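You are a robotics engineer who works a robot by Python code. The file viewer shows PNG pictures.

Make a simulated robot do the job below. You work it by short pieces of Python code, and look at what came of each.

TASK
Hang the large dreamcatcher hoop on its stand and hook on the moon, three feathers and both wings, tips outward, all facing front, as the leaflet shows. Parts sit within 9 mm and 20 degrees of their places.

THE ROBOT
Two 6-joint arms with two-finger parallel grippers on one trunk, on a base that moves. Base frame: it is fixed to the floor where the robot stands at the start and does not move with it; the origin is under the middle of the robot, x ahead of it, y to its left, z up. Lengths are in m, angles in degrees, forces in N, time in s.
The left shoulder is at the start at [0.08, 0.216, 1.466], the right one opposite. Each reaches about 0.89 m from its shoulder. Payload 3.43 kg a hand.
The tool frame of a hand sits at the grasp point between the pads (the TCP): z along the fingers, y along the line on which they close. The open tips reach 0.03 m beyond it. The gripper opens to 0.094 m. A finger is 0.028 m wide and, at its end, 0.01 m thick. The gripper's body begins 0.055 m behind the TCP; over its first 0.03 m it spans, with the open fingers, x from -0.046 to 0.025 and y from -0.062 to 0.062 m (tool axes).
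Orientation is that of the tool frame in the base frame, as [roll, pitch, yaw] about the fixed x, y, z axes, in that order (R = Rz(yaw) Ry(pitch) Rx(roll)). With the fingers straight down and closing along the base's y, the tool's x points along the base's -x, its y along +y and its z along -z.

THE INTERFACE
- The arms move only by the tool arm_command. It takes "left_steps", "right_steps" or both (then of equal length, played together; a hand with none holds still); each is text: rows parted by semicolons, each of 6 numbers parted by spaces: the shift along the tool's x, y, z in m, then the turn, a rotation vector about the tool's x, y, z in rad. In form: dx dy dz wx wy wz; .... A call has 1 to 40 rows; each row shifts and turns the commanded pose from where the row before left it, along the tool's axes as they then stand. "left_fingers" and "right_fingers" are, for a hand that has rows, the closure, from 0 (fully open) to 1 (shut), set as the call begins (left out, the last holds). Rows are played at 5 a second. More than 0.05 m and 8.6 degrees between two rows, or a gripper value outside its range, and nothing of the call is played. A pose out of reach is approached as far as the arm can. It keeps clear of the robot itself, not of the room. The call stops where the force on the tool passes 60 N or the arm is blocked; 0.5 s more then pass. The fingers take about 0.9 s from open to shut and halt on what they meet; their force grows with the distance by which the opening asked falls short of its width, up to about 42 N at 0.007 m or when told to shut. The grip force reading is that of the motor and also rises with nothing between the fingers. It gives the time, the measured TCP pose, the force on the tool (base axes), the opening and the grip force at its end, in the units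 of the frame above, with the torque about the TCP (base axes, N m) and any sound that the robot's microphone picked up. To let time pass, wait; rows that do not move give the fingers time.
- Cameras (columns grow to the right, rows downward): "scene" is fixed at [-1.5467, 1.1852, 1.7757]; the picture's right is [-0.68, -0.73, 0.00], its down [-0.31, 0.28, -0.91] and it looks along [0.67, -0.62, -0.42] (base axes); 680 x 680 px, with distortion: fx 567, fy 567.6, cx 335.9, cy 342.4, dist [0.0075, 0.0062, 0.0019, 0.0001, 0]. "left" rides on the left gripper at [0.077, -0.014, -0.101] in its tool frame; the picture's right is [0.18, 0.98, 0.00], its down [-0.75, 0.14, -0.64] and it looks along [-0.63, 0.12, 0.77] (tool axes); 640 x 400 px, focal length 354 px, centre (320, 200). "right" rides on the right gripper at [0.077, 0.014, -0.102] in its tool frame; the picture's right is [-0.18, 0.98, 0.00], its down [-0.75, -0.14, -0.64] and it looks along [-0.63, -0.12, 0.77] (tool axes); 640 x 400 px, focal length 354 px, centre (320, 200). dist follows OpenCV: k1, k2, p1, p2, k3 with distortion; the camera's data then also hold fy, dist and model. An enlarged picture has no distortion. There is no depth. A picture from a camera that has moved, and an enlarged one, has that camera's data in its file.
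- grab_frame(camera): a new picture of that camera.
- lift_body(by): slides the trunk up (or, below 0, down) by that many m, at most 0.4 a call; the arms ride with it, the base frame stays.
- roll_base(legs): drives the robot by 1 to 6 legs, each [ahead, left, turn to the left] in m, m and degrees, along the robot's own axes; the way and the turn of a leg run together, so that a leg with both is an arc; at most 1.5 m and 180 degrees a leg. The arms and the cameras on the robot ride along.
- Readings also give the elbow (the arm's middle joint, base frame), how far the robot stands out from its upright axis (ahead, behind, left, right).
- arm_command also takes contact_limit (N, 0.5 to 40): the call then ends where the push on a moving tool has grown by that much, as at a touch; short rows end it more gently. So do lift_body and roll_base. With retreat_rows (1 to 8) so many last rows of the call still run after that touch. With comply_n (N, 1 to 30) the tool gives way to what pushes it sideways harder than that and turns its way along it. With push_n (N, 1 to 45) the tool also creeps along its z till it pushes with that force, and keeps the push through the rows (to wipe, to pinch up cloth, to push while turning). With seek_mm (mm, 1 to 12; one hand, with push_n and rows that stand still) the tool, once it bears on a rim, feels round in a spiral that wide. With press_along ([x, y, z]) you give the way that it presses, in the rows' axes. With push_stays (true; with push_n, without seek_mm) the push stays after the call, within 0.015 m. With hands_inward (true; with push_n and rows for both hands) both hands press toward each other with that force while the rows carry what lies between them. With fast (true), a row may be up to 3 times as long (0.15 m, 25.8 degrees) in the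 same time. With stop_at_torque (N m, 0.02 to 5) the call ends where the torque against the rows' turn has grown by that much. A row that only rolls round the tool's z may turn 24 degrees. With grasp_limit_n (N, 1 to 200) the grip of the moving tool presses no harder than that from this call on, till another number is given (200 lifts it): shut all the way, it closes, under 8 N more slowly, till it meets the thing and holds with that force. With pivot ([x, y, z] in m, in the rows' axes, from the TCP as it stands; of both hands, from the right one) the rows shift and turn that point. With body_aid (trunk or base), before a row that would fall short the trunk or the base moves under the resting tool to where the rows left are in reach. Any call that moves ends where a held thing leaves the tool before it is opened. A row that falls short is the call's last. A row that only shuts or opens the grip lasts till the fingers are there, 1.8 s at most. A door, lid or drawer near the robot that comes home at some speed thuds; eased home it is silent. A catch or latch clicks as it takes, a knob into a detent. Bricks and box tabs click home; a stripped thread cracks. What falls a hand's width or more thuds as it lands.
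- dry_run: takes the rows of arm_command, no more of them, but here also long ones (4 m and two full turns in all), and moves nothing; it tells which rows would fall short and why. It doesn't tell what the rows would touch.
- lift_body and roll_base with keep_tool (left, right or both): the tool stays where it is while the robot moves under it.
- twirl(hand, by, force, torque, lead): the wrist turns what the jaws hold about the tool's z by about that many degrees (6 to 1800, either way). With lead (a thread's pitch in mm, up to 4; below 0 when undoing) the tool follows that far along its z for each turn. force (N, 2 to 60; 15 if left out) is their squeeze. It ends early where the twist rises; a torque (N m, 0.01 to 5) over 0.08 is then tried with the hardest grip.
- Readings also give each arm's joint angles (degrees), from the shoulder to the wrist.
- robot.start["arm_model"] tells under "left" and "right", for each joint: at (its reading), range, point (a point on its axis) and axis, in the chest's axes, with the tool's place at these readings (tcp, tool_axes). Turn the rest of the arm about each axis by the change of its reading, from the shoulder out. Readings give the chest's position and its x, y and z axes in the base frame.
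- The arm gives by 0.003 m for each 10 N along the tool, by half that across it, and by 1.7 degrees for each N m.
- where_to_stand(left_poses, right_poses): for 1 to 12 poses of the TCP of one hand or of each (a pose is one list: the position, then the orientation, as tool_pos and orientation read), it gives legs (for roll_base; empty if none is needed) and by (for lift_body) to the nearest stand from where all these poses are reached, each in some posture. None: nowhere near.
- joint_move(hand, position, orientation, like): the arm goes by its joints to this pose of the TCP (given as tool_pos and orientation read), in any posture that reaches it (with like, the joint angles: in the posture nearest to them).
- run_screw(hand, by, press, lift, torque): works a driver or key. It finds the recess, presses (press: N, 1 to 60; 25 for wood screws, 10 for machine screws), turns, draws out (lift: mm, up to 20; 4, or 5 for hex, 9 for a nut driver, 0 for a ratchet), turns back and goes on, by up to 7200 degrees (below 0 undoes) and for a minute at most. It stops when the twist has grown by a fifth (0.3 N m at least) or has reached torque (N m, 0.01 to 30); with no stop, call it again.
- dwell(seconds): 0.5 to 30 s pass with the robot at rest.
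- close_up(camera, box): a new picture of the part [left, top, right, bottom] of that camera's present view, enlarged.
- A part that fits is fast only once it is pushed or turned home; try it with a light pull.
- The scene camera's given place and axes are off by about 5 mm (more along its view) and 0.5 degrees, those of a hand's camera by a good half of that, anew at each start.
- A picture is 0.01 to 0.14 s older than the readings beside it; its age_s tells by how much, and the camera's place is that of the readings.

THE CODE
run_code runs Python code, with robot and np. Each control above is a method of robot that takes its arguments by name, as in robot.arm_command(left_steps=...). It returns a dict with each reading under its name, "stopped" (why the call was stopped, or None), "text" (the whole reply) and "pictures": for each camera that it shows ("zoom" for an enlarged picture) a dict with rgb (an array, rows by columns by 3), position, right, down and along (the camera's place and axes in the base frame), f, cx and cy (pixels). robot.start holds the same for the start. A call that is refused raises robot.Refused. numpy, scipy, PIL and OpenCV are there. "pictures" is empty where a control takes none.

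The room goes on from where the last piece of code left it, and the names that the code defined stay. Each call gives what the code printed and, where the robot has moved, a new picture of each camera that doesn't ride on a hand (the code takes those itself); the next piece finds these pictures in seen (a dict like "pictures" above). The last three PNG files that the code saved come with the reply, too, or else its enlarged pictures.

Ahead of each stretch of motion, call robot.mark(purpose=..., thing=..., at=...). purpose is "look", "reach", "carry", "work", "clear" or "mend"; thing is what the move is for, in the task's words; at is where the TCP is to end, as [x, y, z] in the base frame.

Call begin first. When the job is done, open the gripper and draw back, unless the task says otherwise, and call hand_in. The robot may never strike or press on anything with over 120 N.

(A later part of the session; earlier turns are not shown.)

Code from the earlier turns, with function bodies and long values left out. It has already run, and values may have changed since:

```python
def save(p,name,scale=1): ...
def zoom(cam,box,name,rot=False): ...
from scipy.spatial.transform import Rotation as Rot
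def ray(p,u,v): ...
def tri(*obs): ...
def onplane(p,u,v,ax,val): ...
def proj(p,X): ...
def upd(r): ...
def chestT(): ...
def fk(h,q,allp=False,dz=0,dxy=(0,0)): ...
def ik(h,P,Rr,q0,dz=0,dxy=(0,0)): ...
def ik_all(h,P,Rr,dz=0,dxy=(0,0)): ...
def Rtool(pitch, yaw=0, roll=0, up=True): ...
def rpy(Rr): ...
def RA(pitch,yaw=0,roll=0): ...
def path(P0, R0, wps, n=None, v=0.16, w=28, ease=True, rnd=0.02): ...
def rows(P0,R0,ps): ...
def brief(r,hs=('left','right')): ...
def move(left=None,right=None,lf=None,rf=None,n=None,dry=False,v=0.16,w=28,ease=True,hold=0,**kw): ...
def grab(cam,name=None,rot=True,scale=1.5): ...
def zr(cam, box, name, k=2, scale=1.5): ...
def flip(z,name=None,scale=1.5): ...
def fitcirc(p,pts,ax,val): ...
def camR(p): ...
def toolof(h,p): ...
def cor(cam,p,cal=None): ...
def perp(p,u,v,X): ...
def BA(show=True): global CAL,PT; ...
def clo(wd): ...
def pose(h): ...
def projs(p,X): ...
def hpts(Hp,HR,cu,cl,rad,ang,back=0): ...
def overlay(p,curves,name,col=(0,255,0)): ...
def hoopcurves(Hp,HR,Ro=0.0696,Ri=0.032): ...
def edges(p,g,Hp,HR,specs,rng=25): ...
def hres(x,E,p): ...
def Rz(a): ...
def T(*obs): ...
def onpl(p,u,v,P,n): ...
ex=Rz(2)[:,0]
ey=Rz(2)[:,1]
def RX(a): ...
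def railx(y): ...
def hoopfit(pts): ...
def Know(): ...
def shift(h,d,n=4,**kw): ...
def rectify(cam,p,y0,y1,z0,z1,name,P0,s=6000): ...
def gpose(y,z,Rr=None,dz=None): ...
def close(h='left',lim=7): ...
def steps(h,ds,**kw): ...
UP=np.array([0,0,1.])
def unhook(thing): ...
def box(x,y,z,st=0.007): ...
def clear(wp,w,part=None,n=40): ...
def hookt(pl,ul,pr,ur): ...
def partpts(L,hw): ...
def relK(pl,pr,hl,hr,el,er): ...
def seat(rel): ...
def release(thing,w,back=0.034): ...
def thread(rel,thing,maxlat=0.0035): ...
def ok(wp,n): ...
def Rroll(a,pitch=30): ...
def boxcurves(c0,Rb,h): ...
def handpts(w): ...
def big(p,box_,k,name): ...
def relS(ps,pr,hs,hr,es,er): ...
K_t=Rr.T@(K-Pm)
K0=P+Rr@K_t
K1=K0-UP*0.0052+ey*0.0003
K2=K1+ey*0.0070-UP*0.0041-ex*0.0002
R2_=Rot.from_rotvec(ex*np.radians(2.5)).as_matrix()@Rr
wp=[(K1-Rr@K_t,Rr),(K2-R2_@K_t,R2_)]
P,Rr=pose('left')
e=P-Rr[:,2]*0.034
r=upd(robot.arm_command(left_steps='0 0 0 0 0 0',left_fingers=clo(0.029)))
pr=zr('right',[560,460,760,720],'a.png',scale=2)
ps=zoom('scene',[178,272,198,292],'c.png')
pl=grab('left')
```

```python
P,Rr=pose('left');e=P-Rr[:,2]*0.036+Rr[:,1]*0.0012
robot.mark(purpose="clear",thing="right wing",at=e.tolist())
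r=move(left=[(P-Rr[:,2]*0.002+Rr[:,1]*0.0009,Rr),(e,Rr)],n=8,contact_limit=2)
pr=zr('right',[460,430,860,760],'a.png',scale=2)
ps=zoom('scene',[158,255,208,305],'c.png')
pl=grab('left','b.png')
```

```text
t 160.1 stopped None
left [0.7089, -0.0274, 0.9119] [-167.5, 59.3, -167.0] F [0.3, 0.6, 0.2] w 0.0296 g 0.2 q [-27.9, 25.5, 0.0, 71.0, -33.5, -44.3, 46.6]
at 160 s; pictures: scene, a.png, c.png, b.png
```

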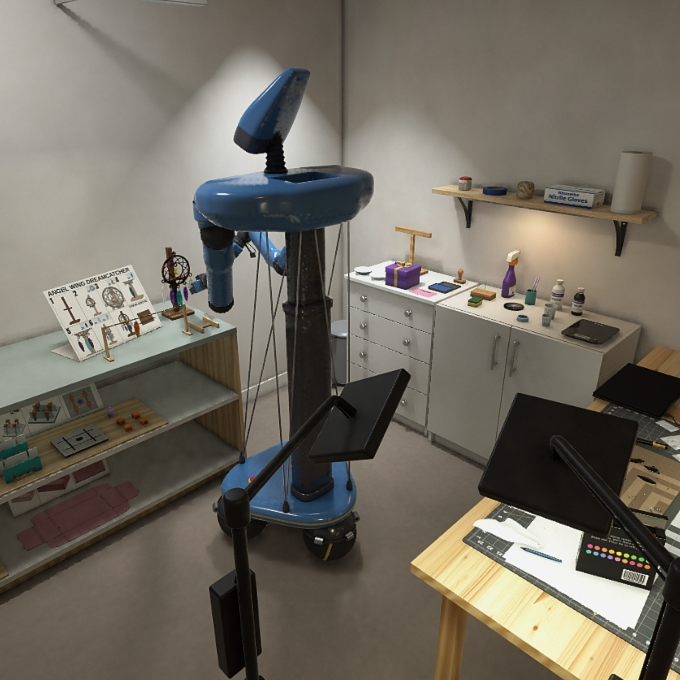

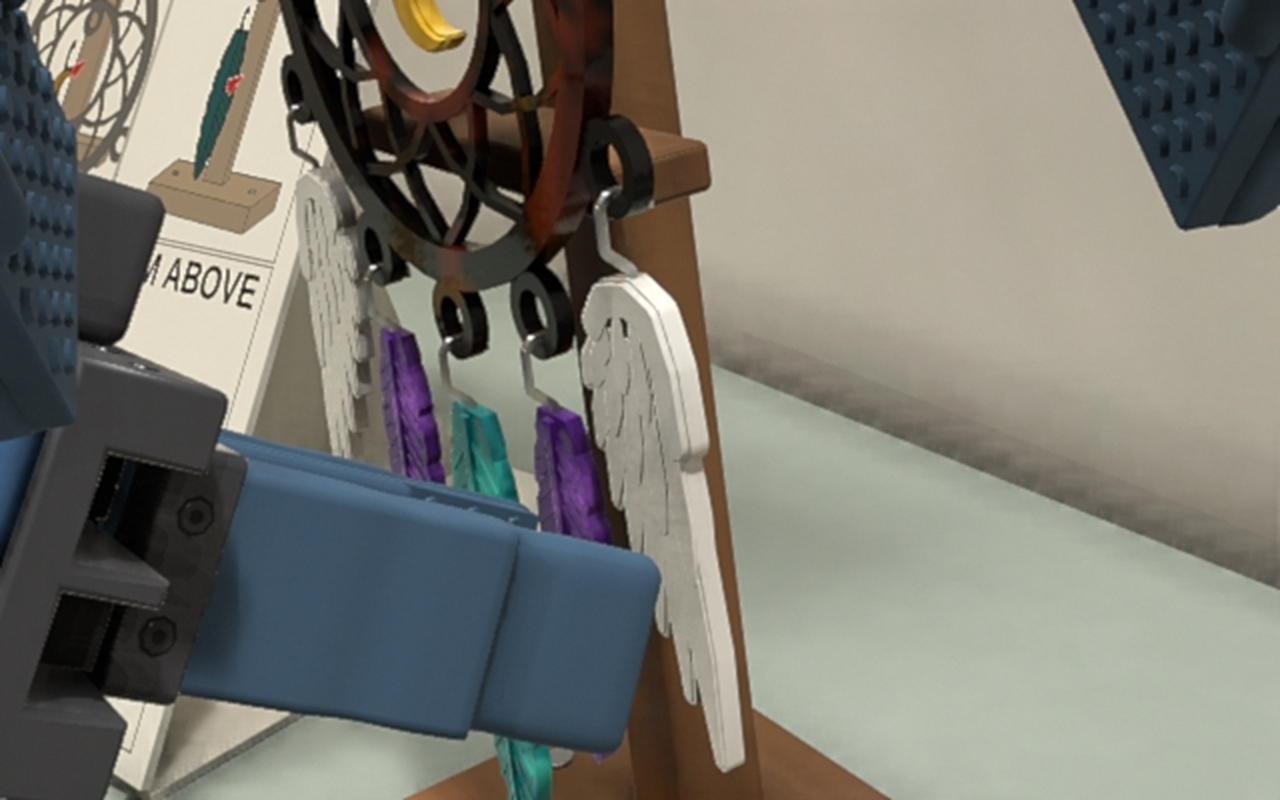

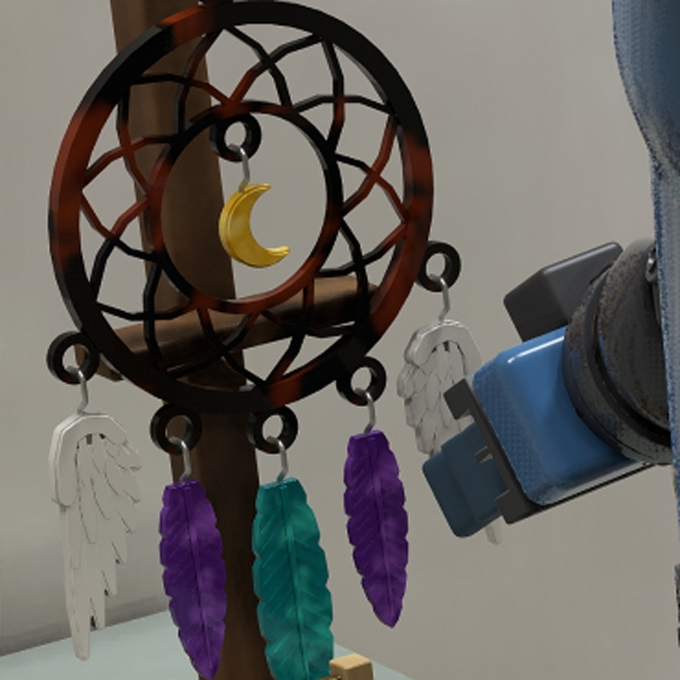

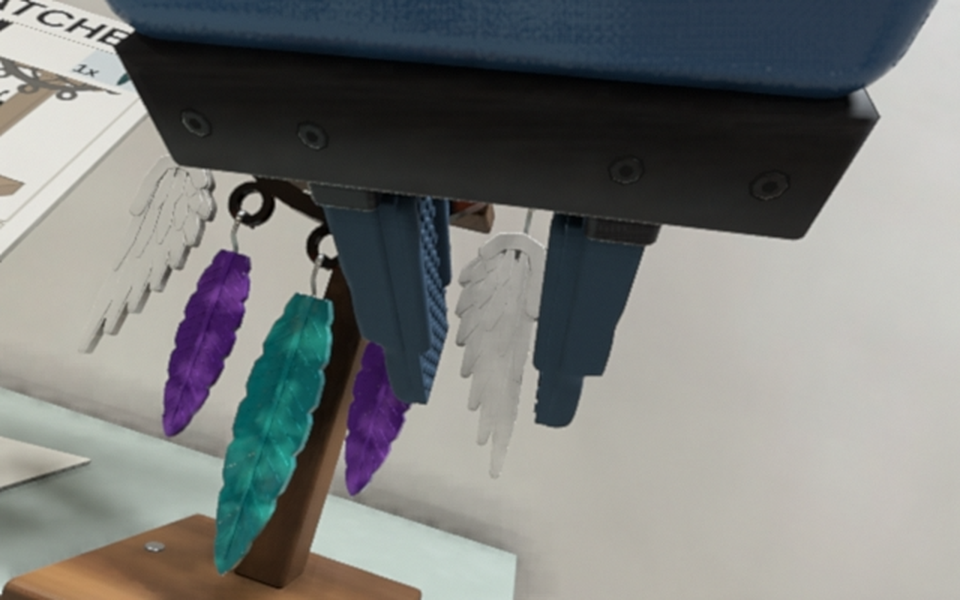

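```python
P,Rr=pose('left');Pr_,Rr_=pose('right');R0=RA(30,2.2)
eL=np.array([0.56,0.035,1.0]);eR=Pr_-Rr_[:,2]*0.07
wl=[(P-Rr[:,2]*0.05,Rr),(eL,R0)];wr=[(eR,Rr_)]
clear(wl,0.094)
n=12
t=robot.dry_run(left_steps=rows(P,Rr,path(P,Rr,wl,n)),right_steps=rows(Pr_,Rr_,path(Pr_,Rr_,wr,n)))['text'];print(t,eR)
if 'short' not in t:
    robot.mark(purpose="clear",thing="dreamcatcher",at=eL.tolist())
    r=move(left=wl,right=wr,n=n,lf=0.0)
    pl=grab('left','b.png');pr=grab('right','a.png',scale=2)
    ps=zoom('scene',[148,243,218,313],'c.png')
```

```text
('fing', 'hoop') (np.float64(0.0153), [0.709, -0.028, 0.914])
every row is in reach [ 0.6654 -0.2055  1.0701]
t 162.8 stopped None
left [0.5596, 0.033, 0.9988] [179.6, 60.0, -178.0] F [0.6, 0.4, -0.5] w 0.0937 g 0.0 q [-32.2, 4.7, 0.0, 116.7, -31.6, -69.6, 30.9]
right [0.6651, -0.208, 1.0707] [-179.6, 45.0, -112.0] F [-0.9, -0.1, -0.3] w 0.0938 g 0.1 q [13.3, 39.4, 0.0, 84.4, 46.9, -107.3, -59.7]
at 163 s; pictures: scene, b.png, a.png, c.png
```

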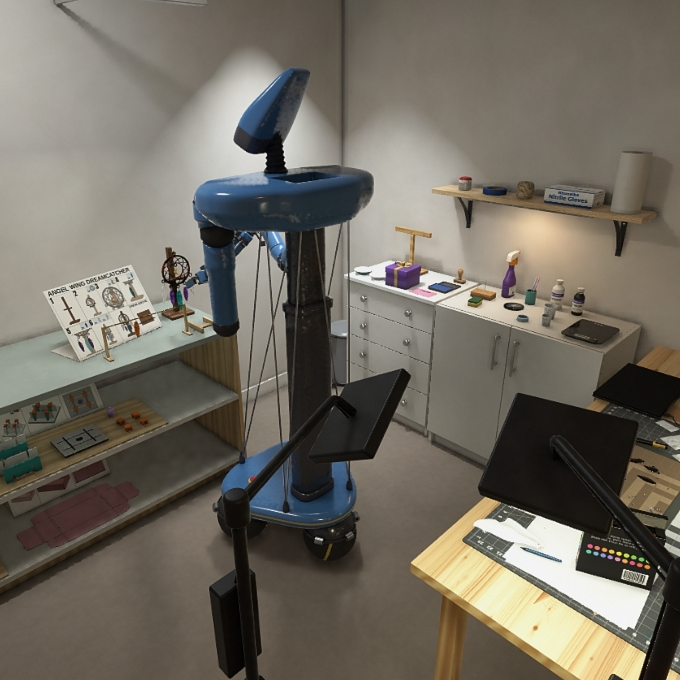

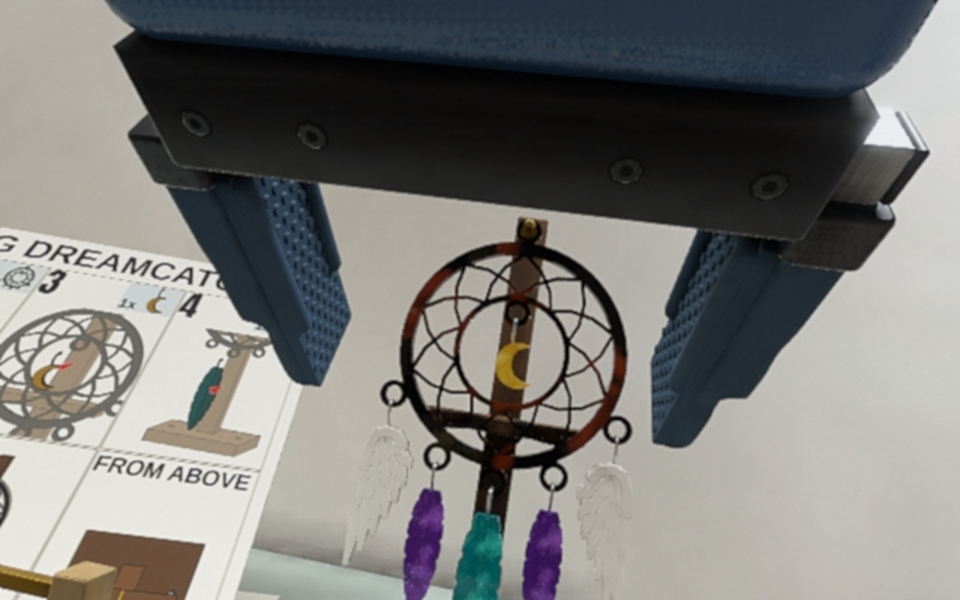

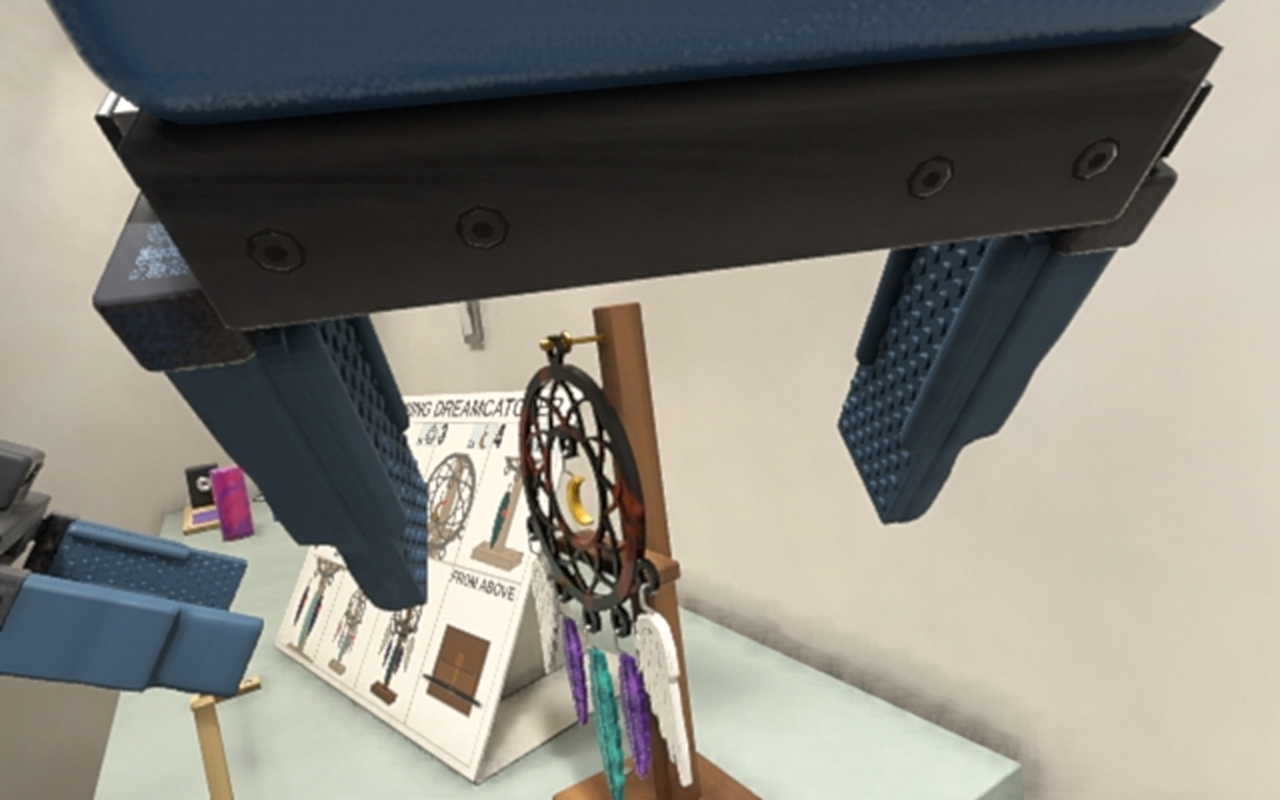

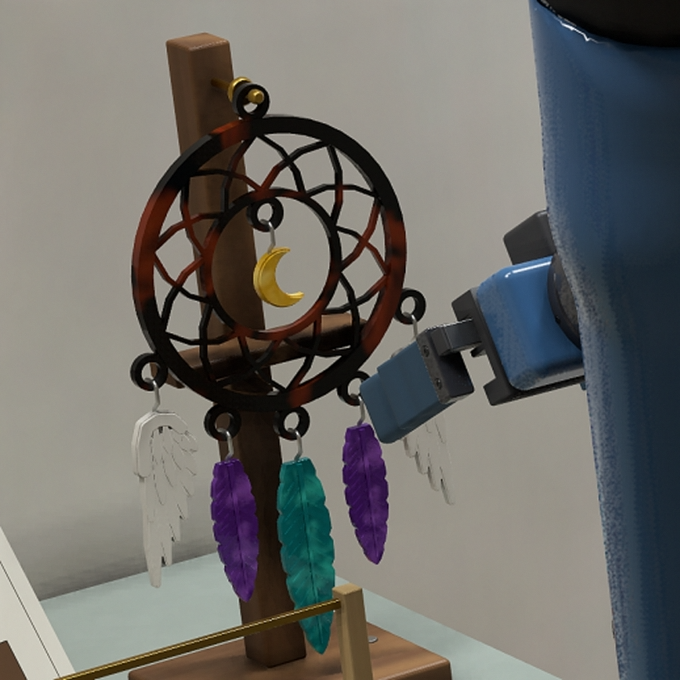

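```python
pz=zr('left',[420,270,900,800],'z.png',scale=2)
pl=grab('left')
rectify('left',pl,-0.06,0.15,0.86,1.10,'a.png',np.array([0.7525,0.0435,1.0]),4000)
p1=zr('right',[510,320,650,480],'b.png',scale=2)
p2=zr('right',[510,510,700,680],'c.png',scale=2)
```

```text
at 163 s; pictures: a.png, b.png, c.png
```

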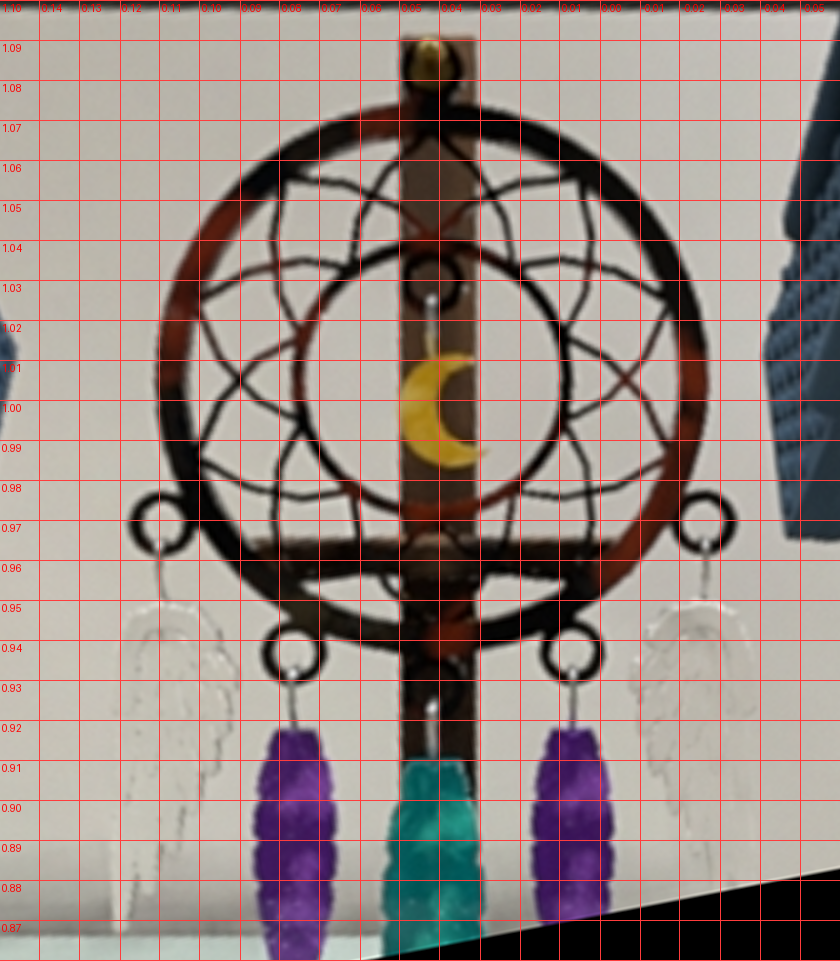

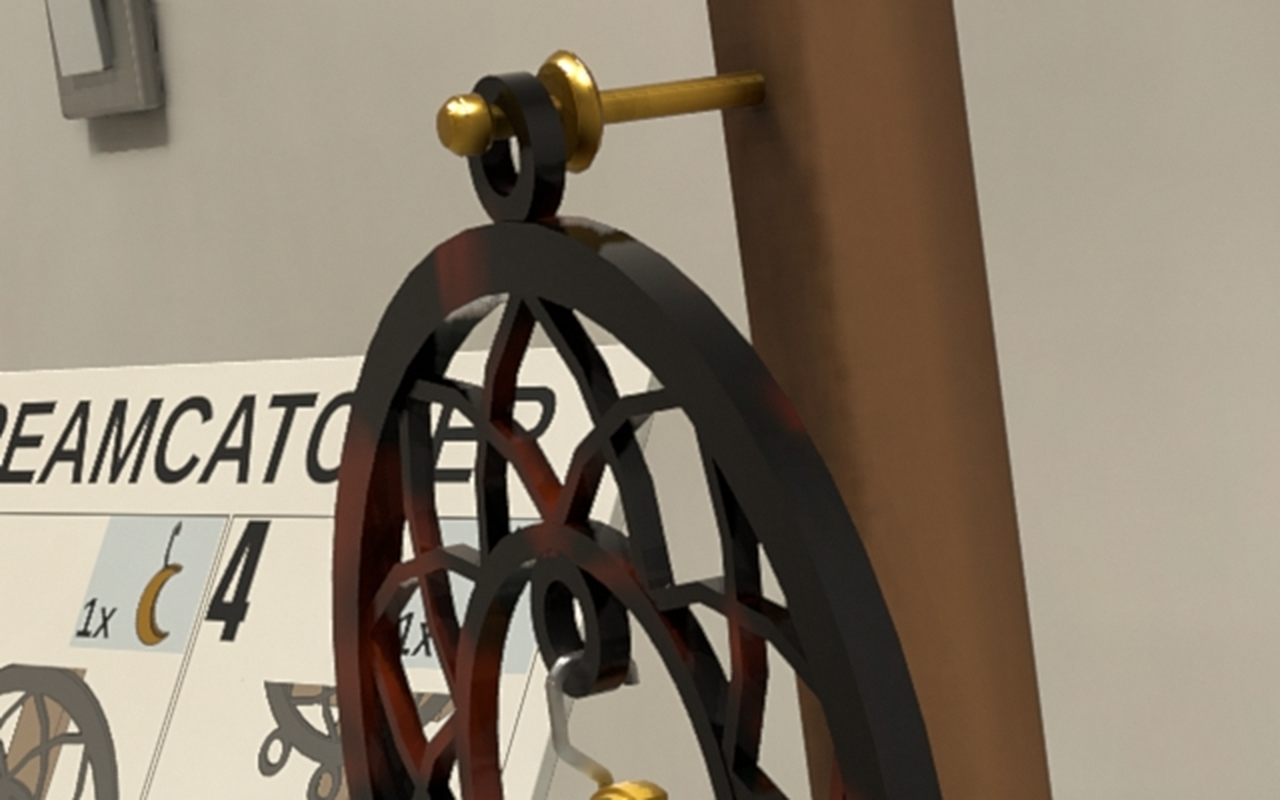

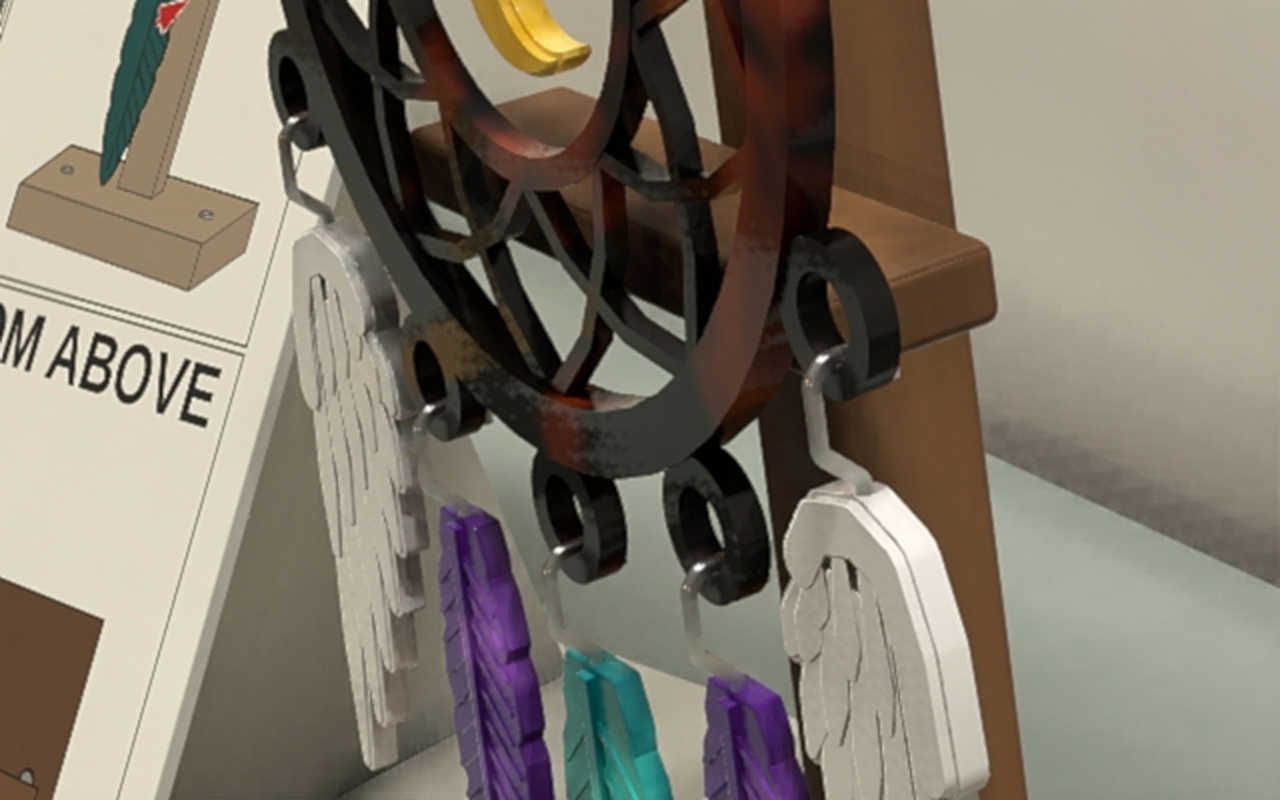

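```python
q1=zoom('scene',[85,275,165,355],'d.png')
q2=zr('right',[340,580,540,740],'e.png',scale=2)
q3=zr('left',[430,490,900,800],'f.png',scale=2)
```

```text
at 163 s; pictures: d.png, e.png, f.png
```

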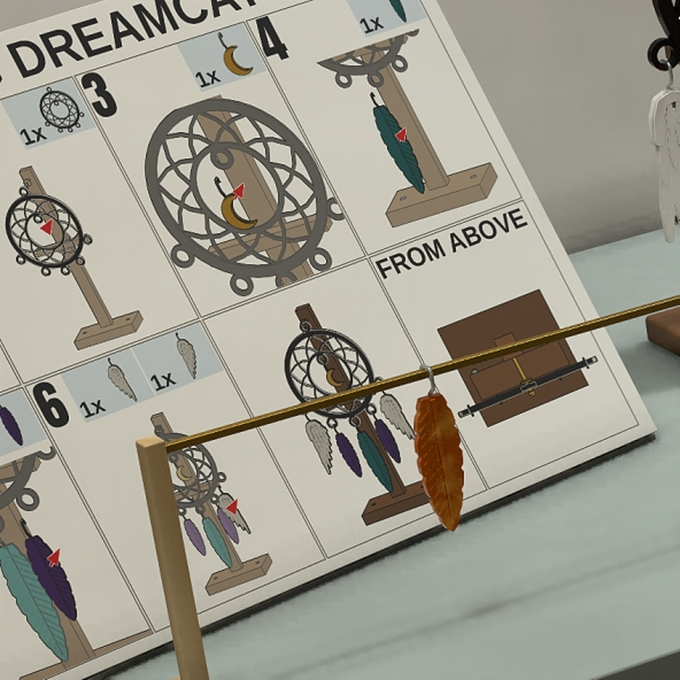

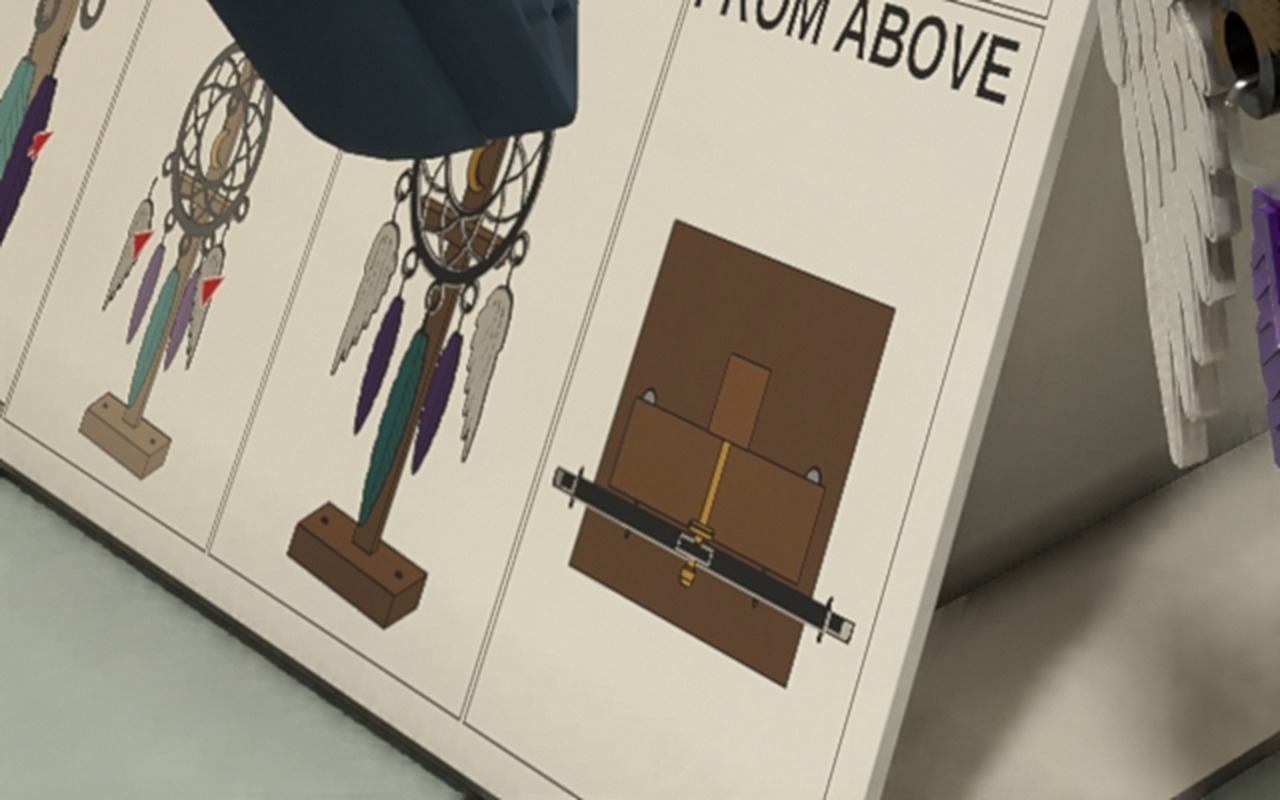

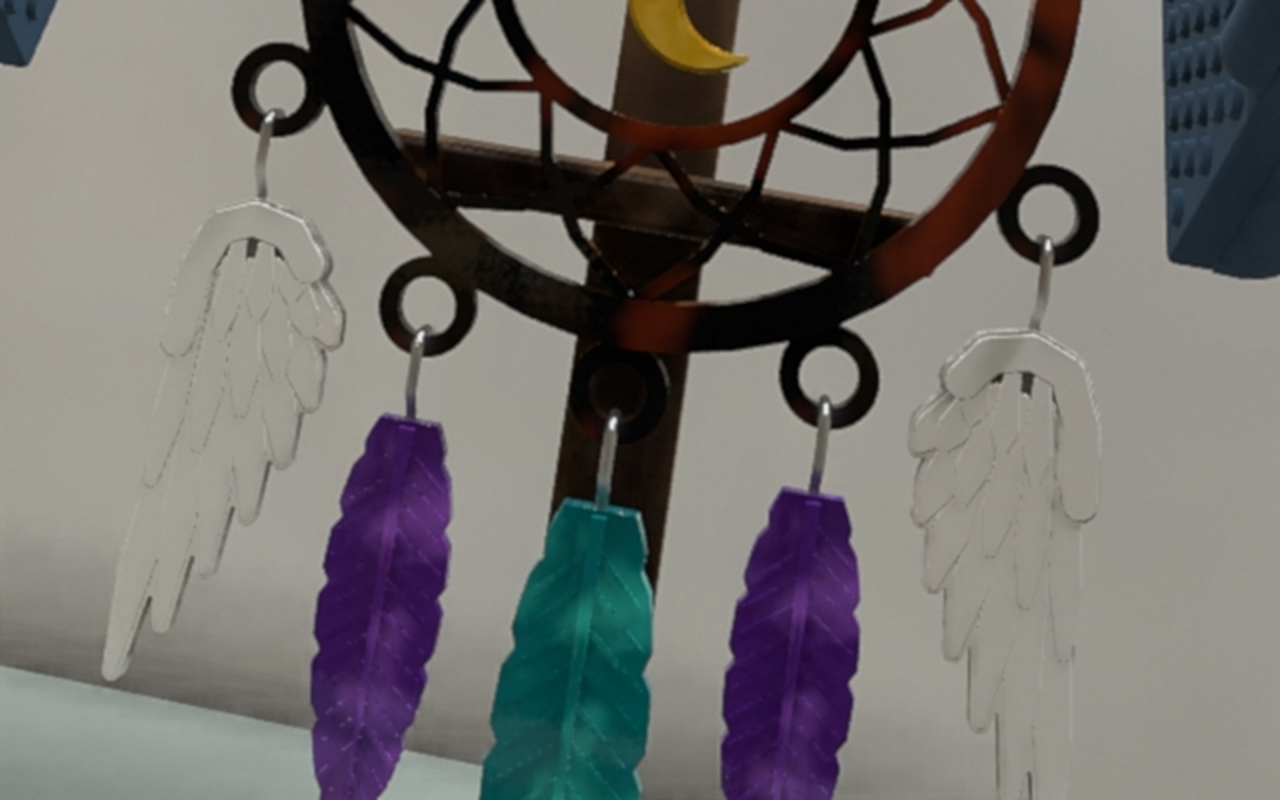

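Request:
hand_in()

```text
Handed in.
```

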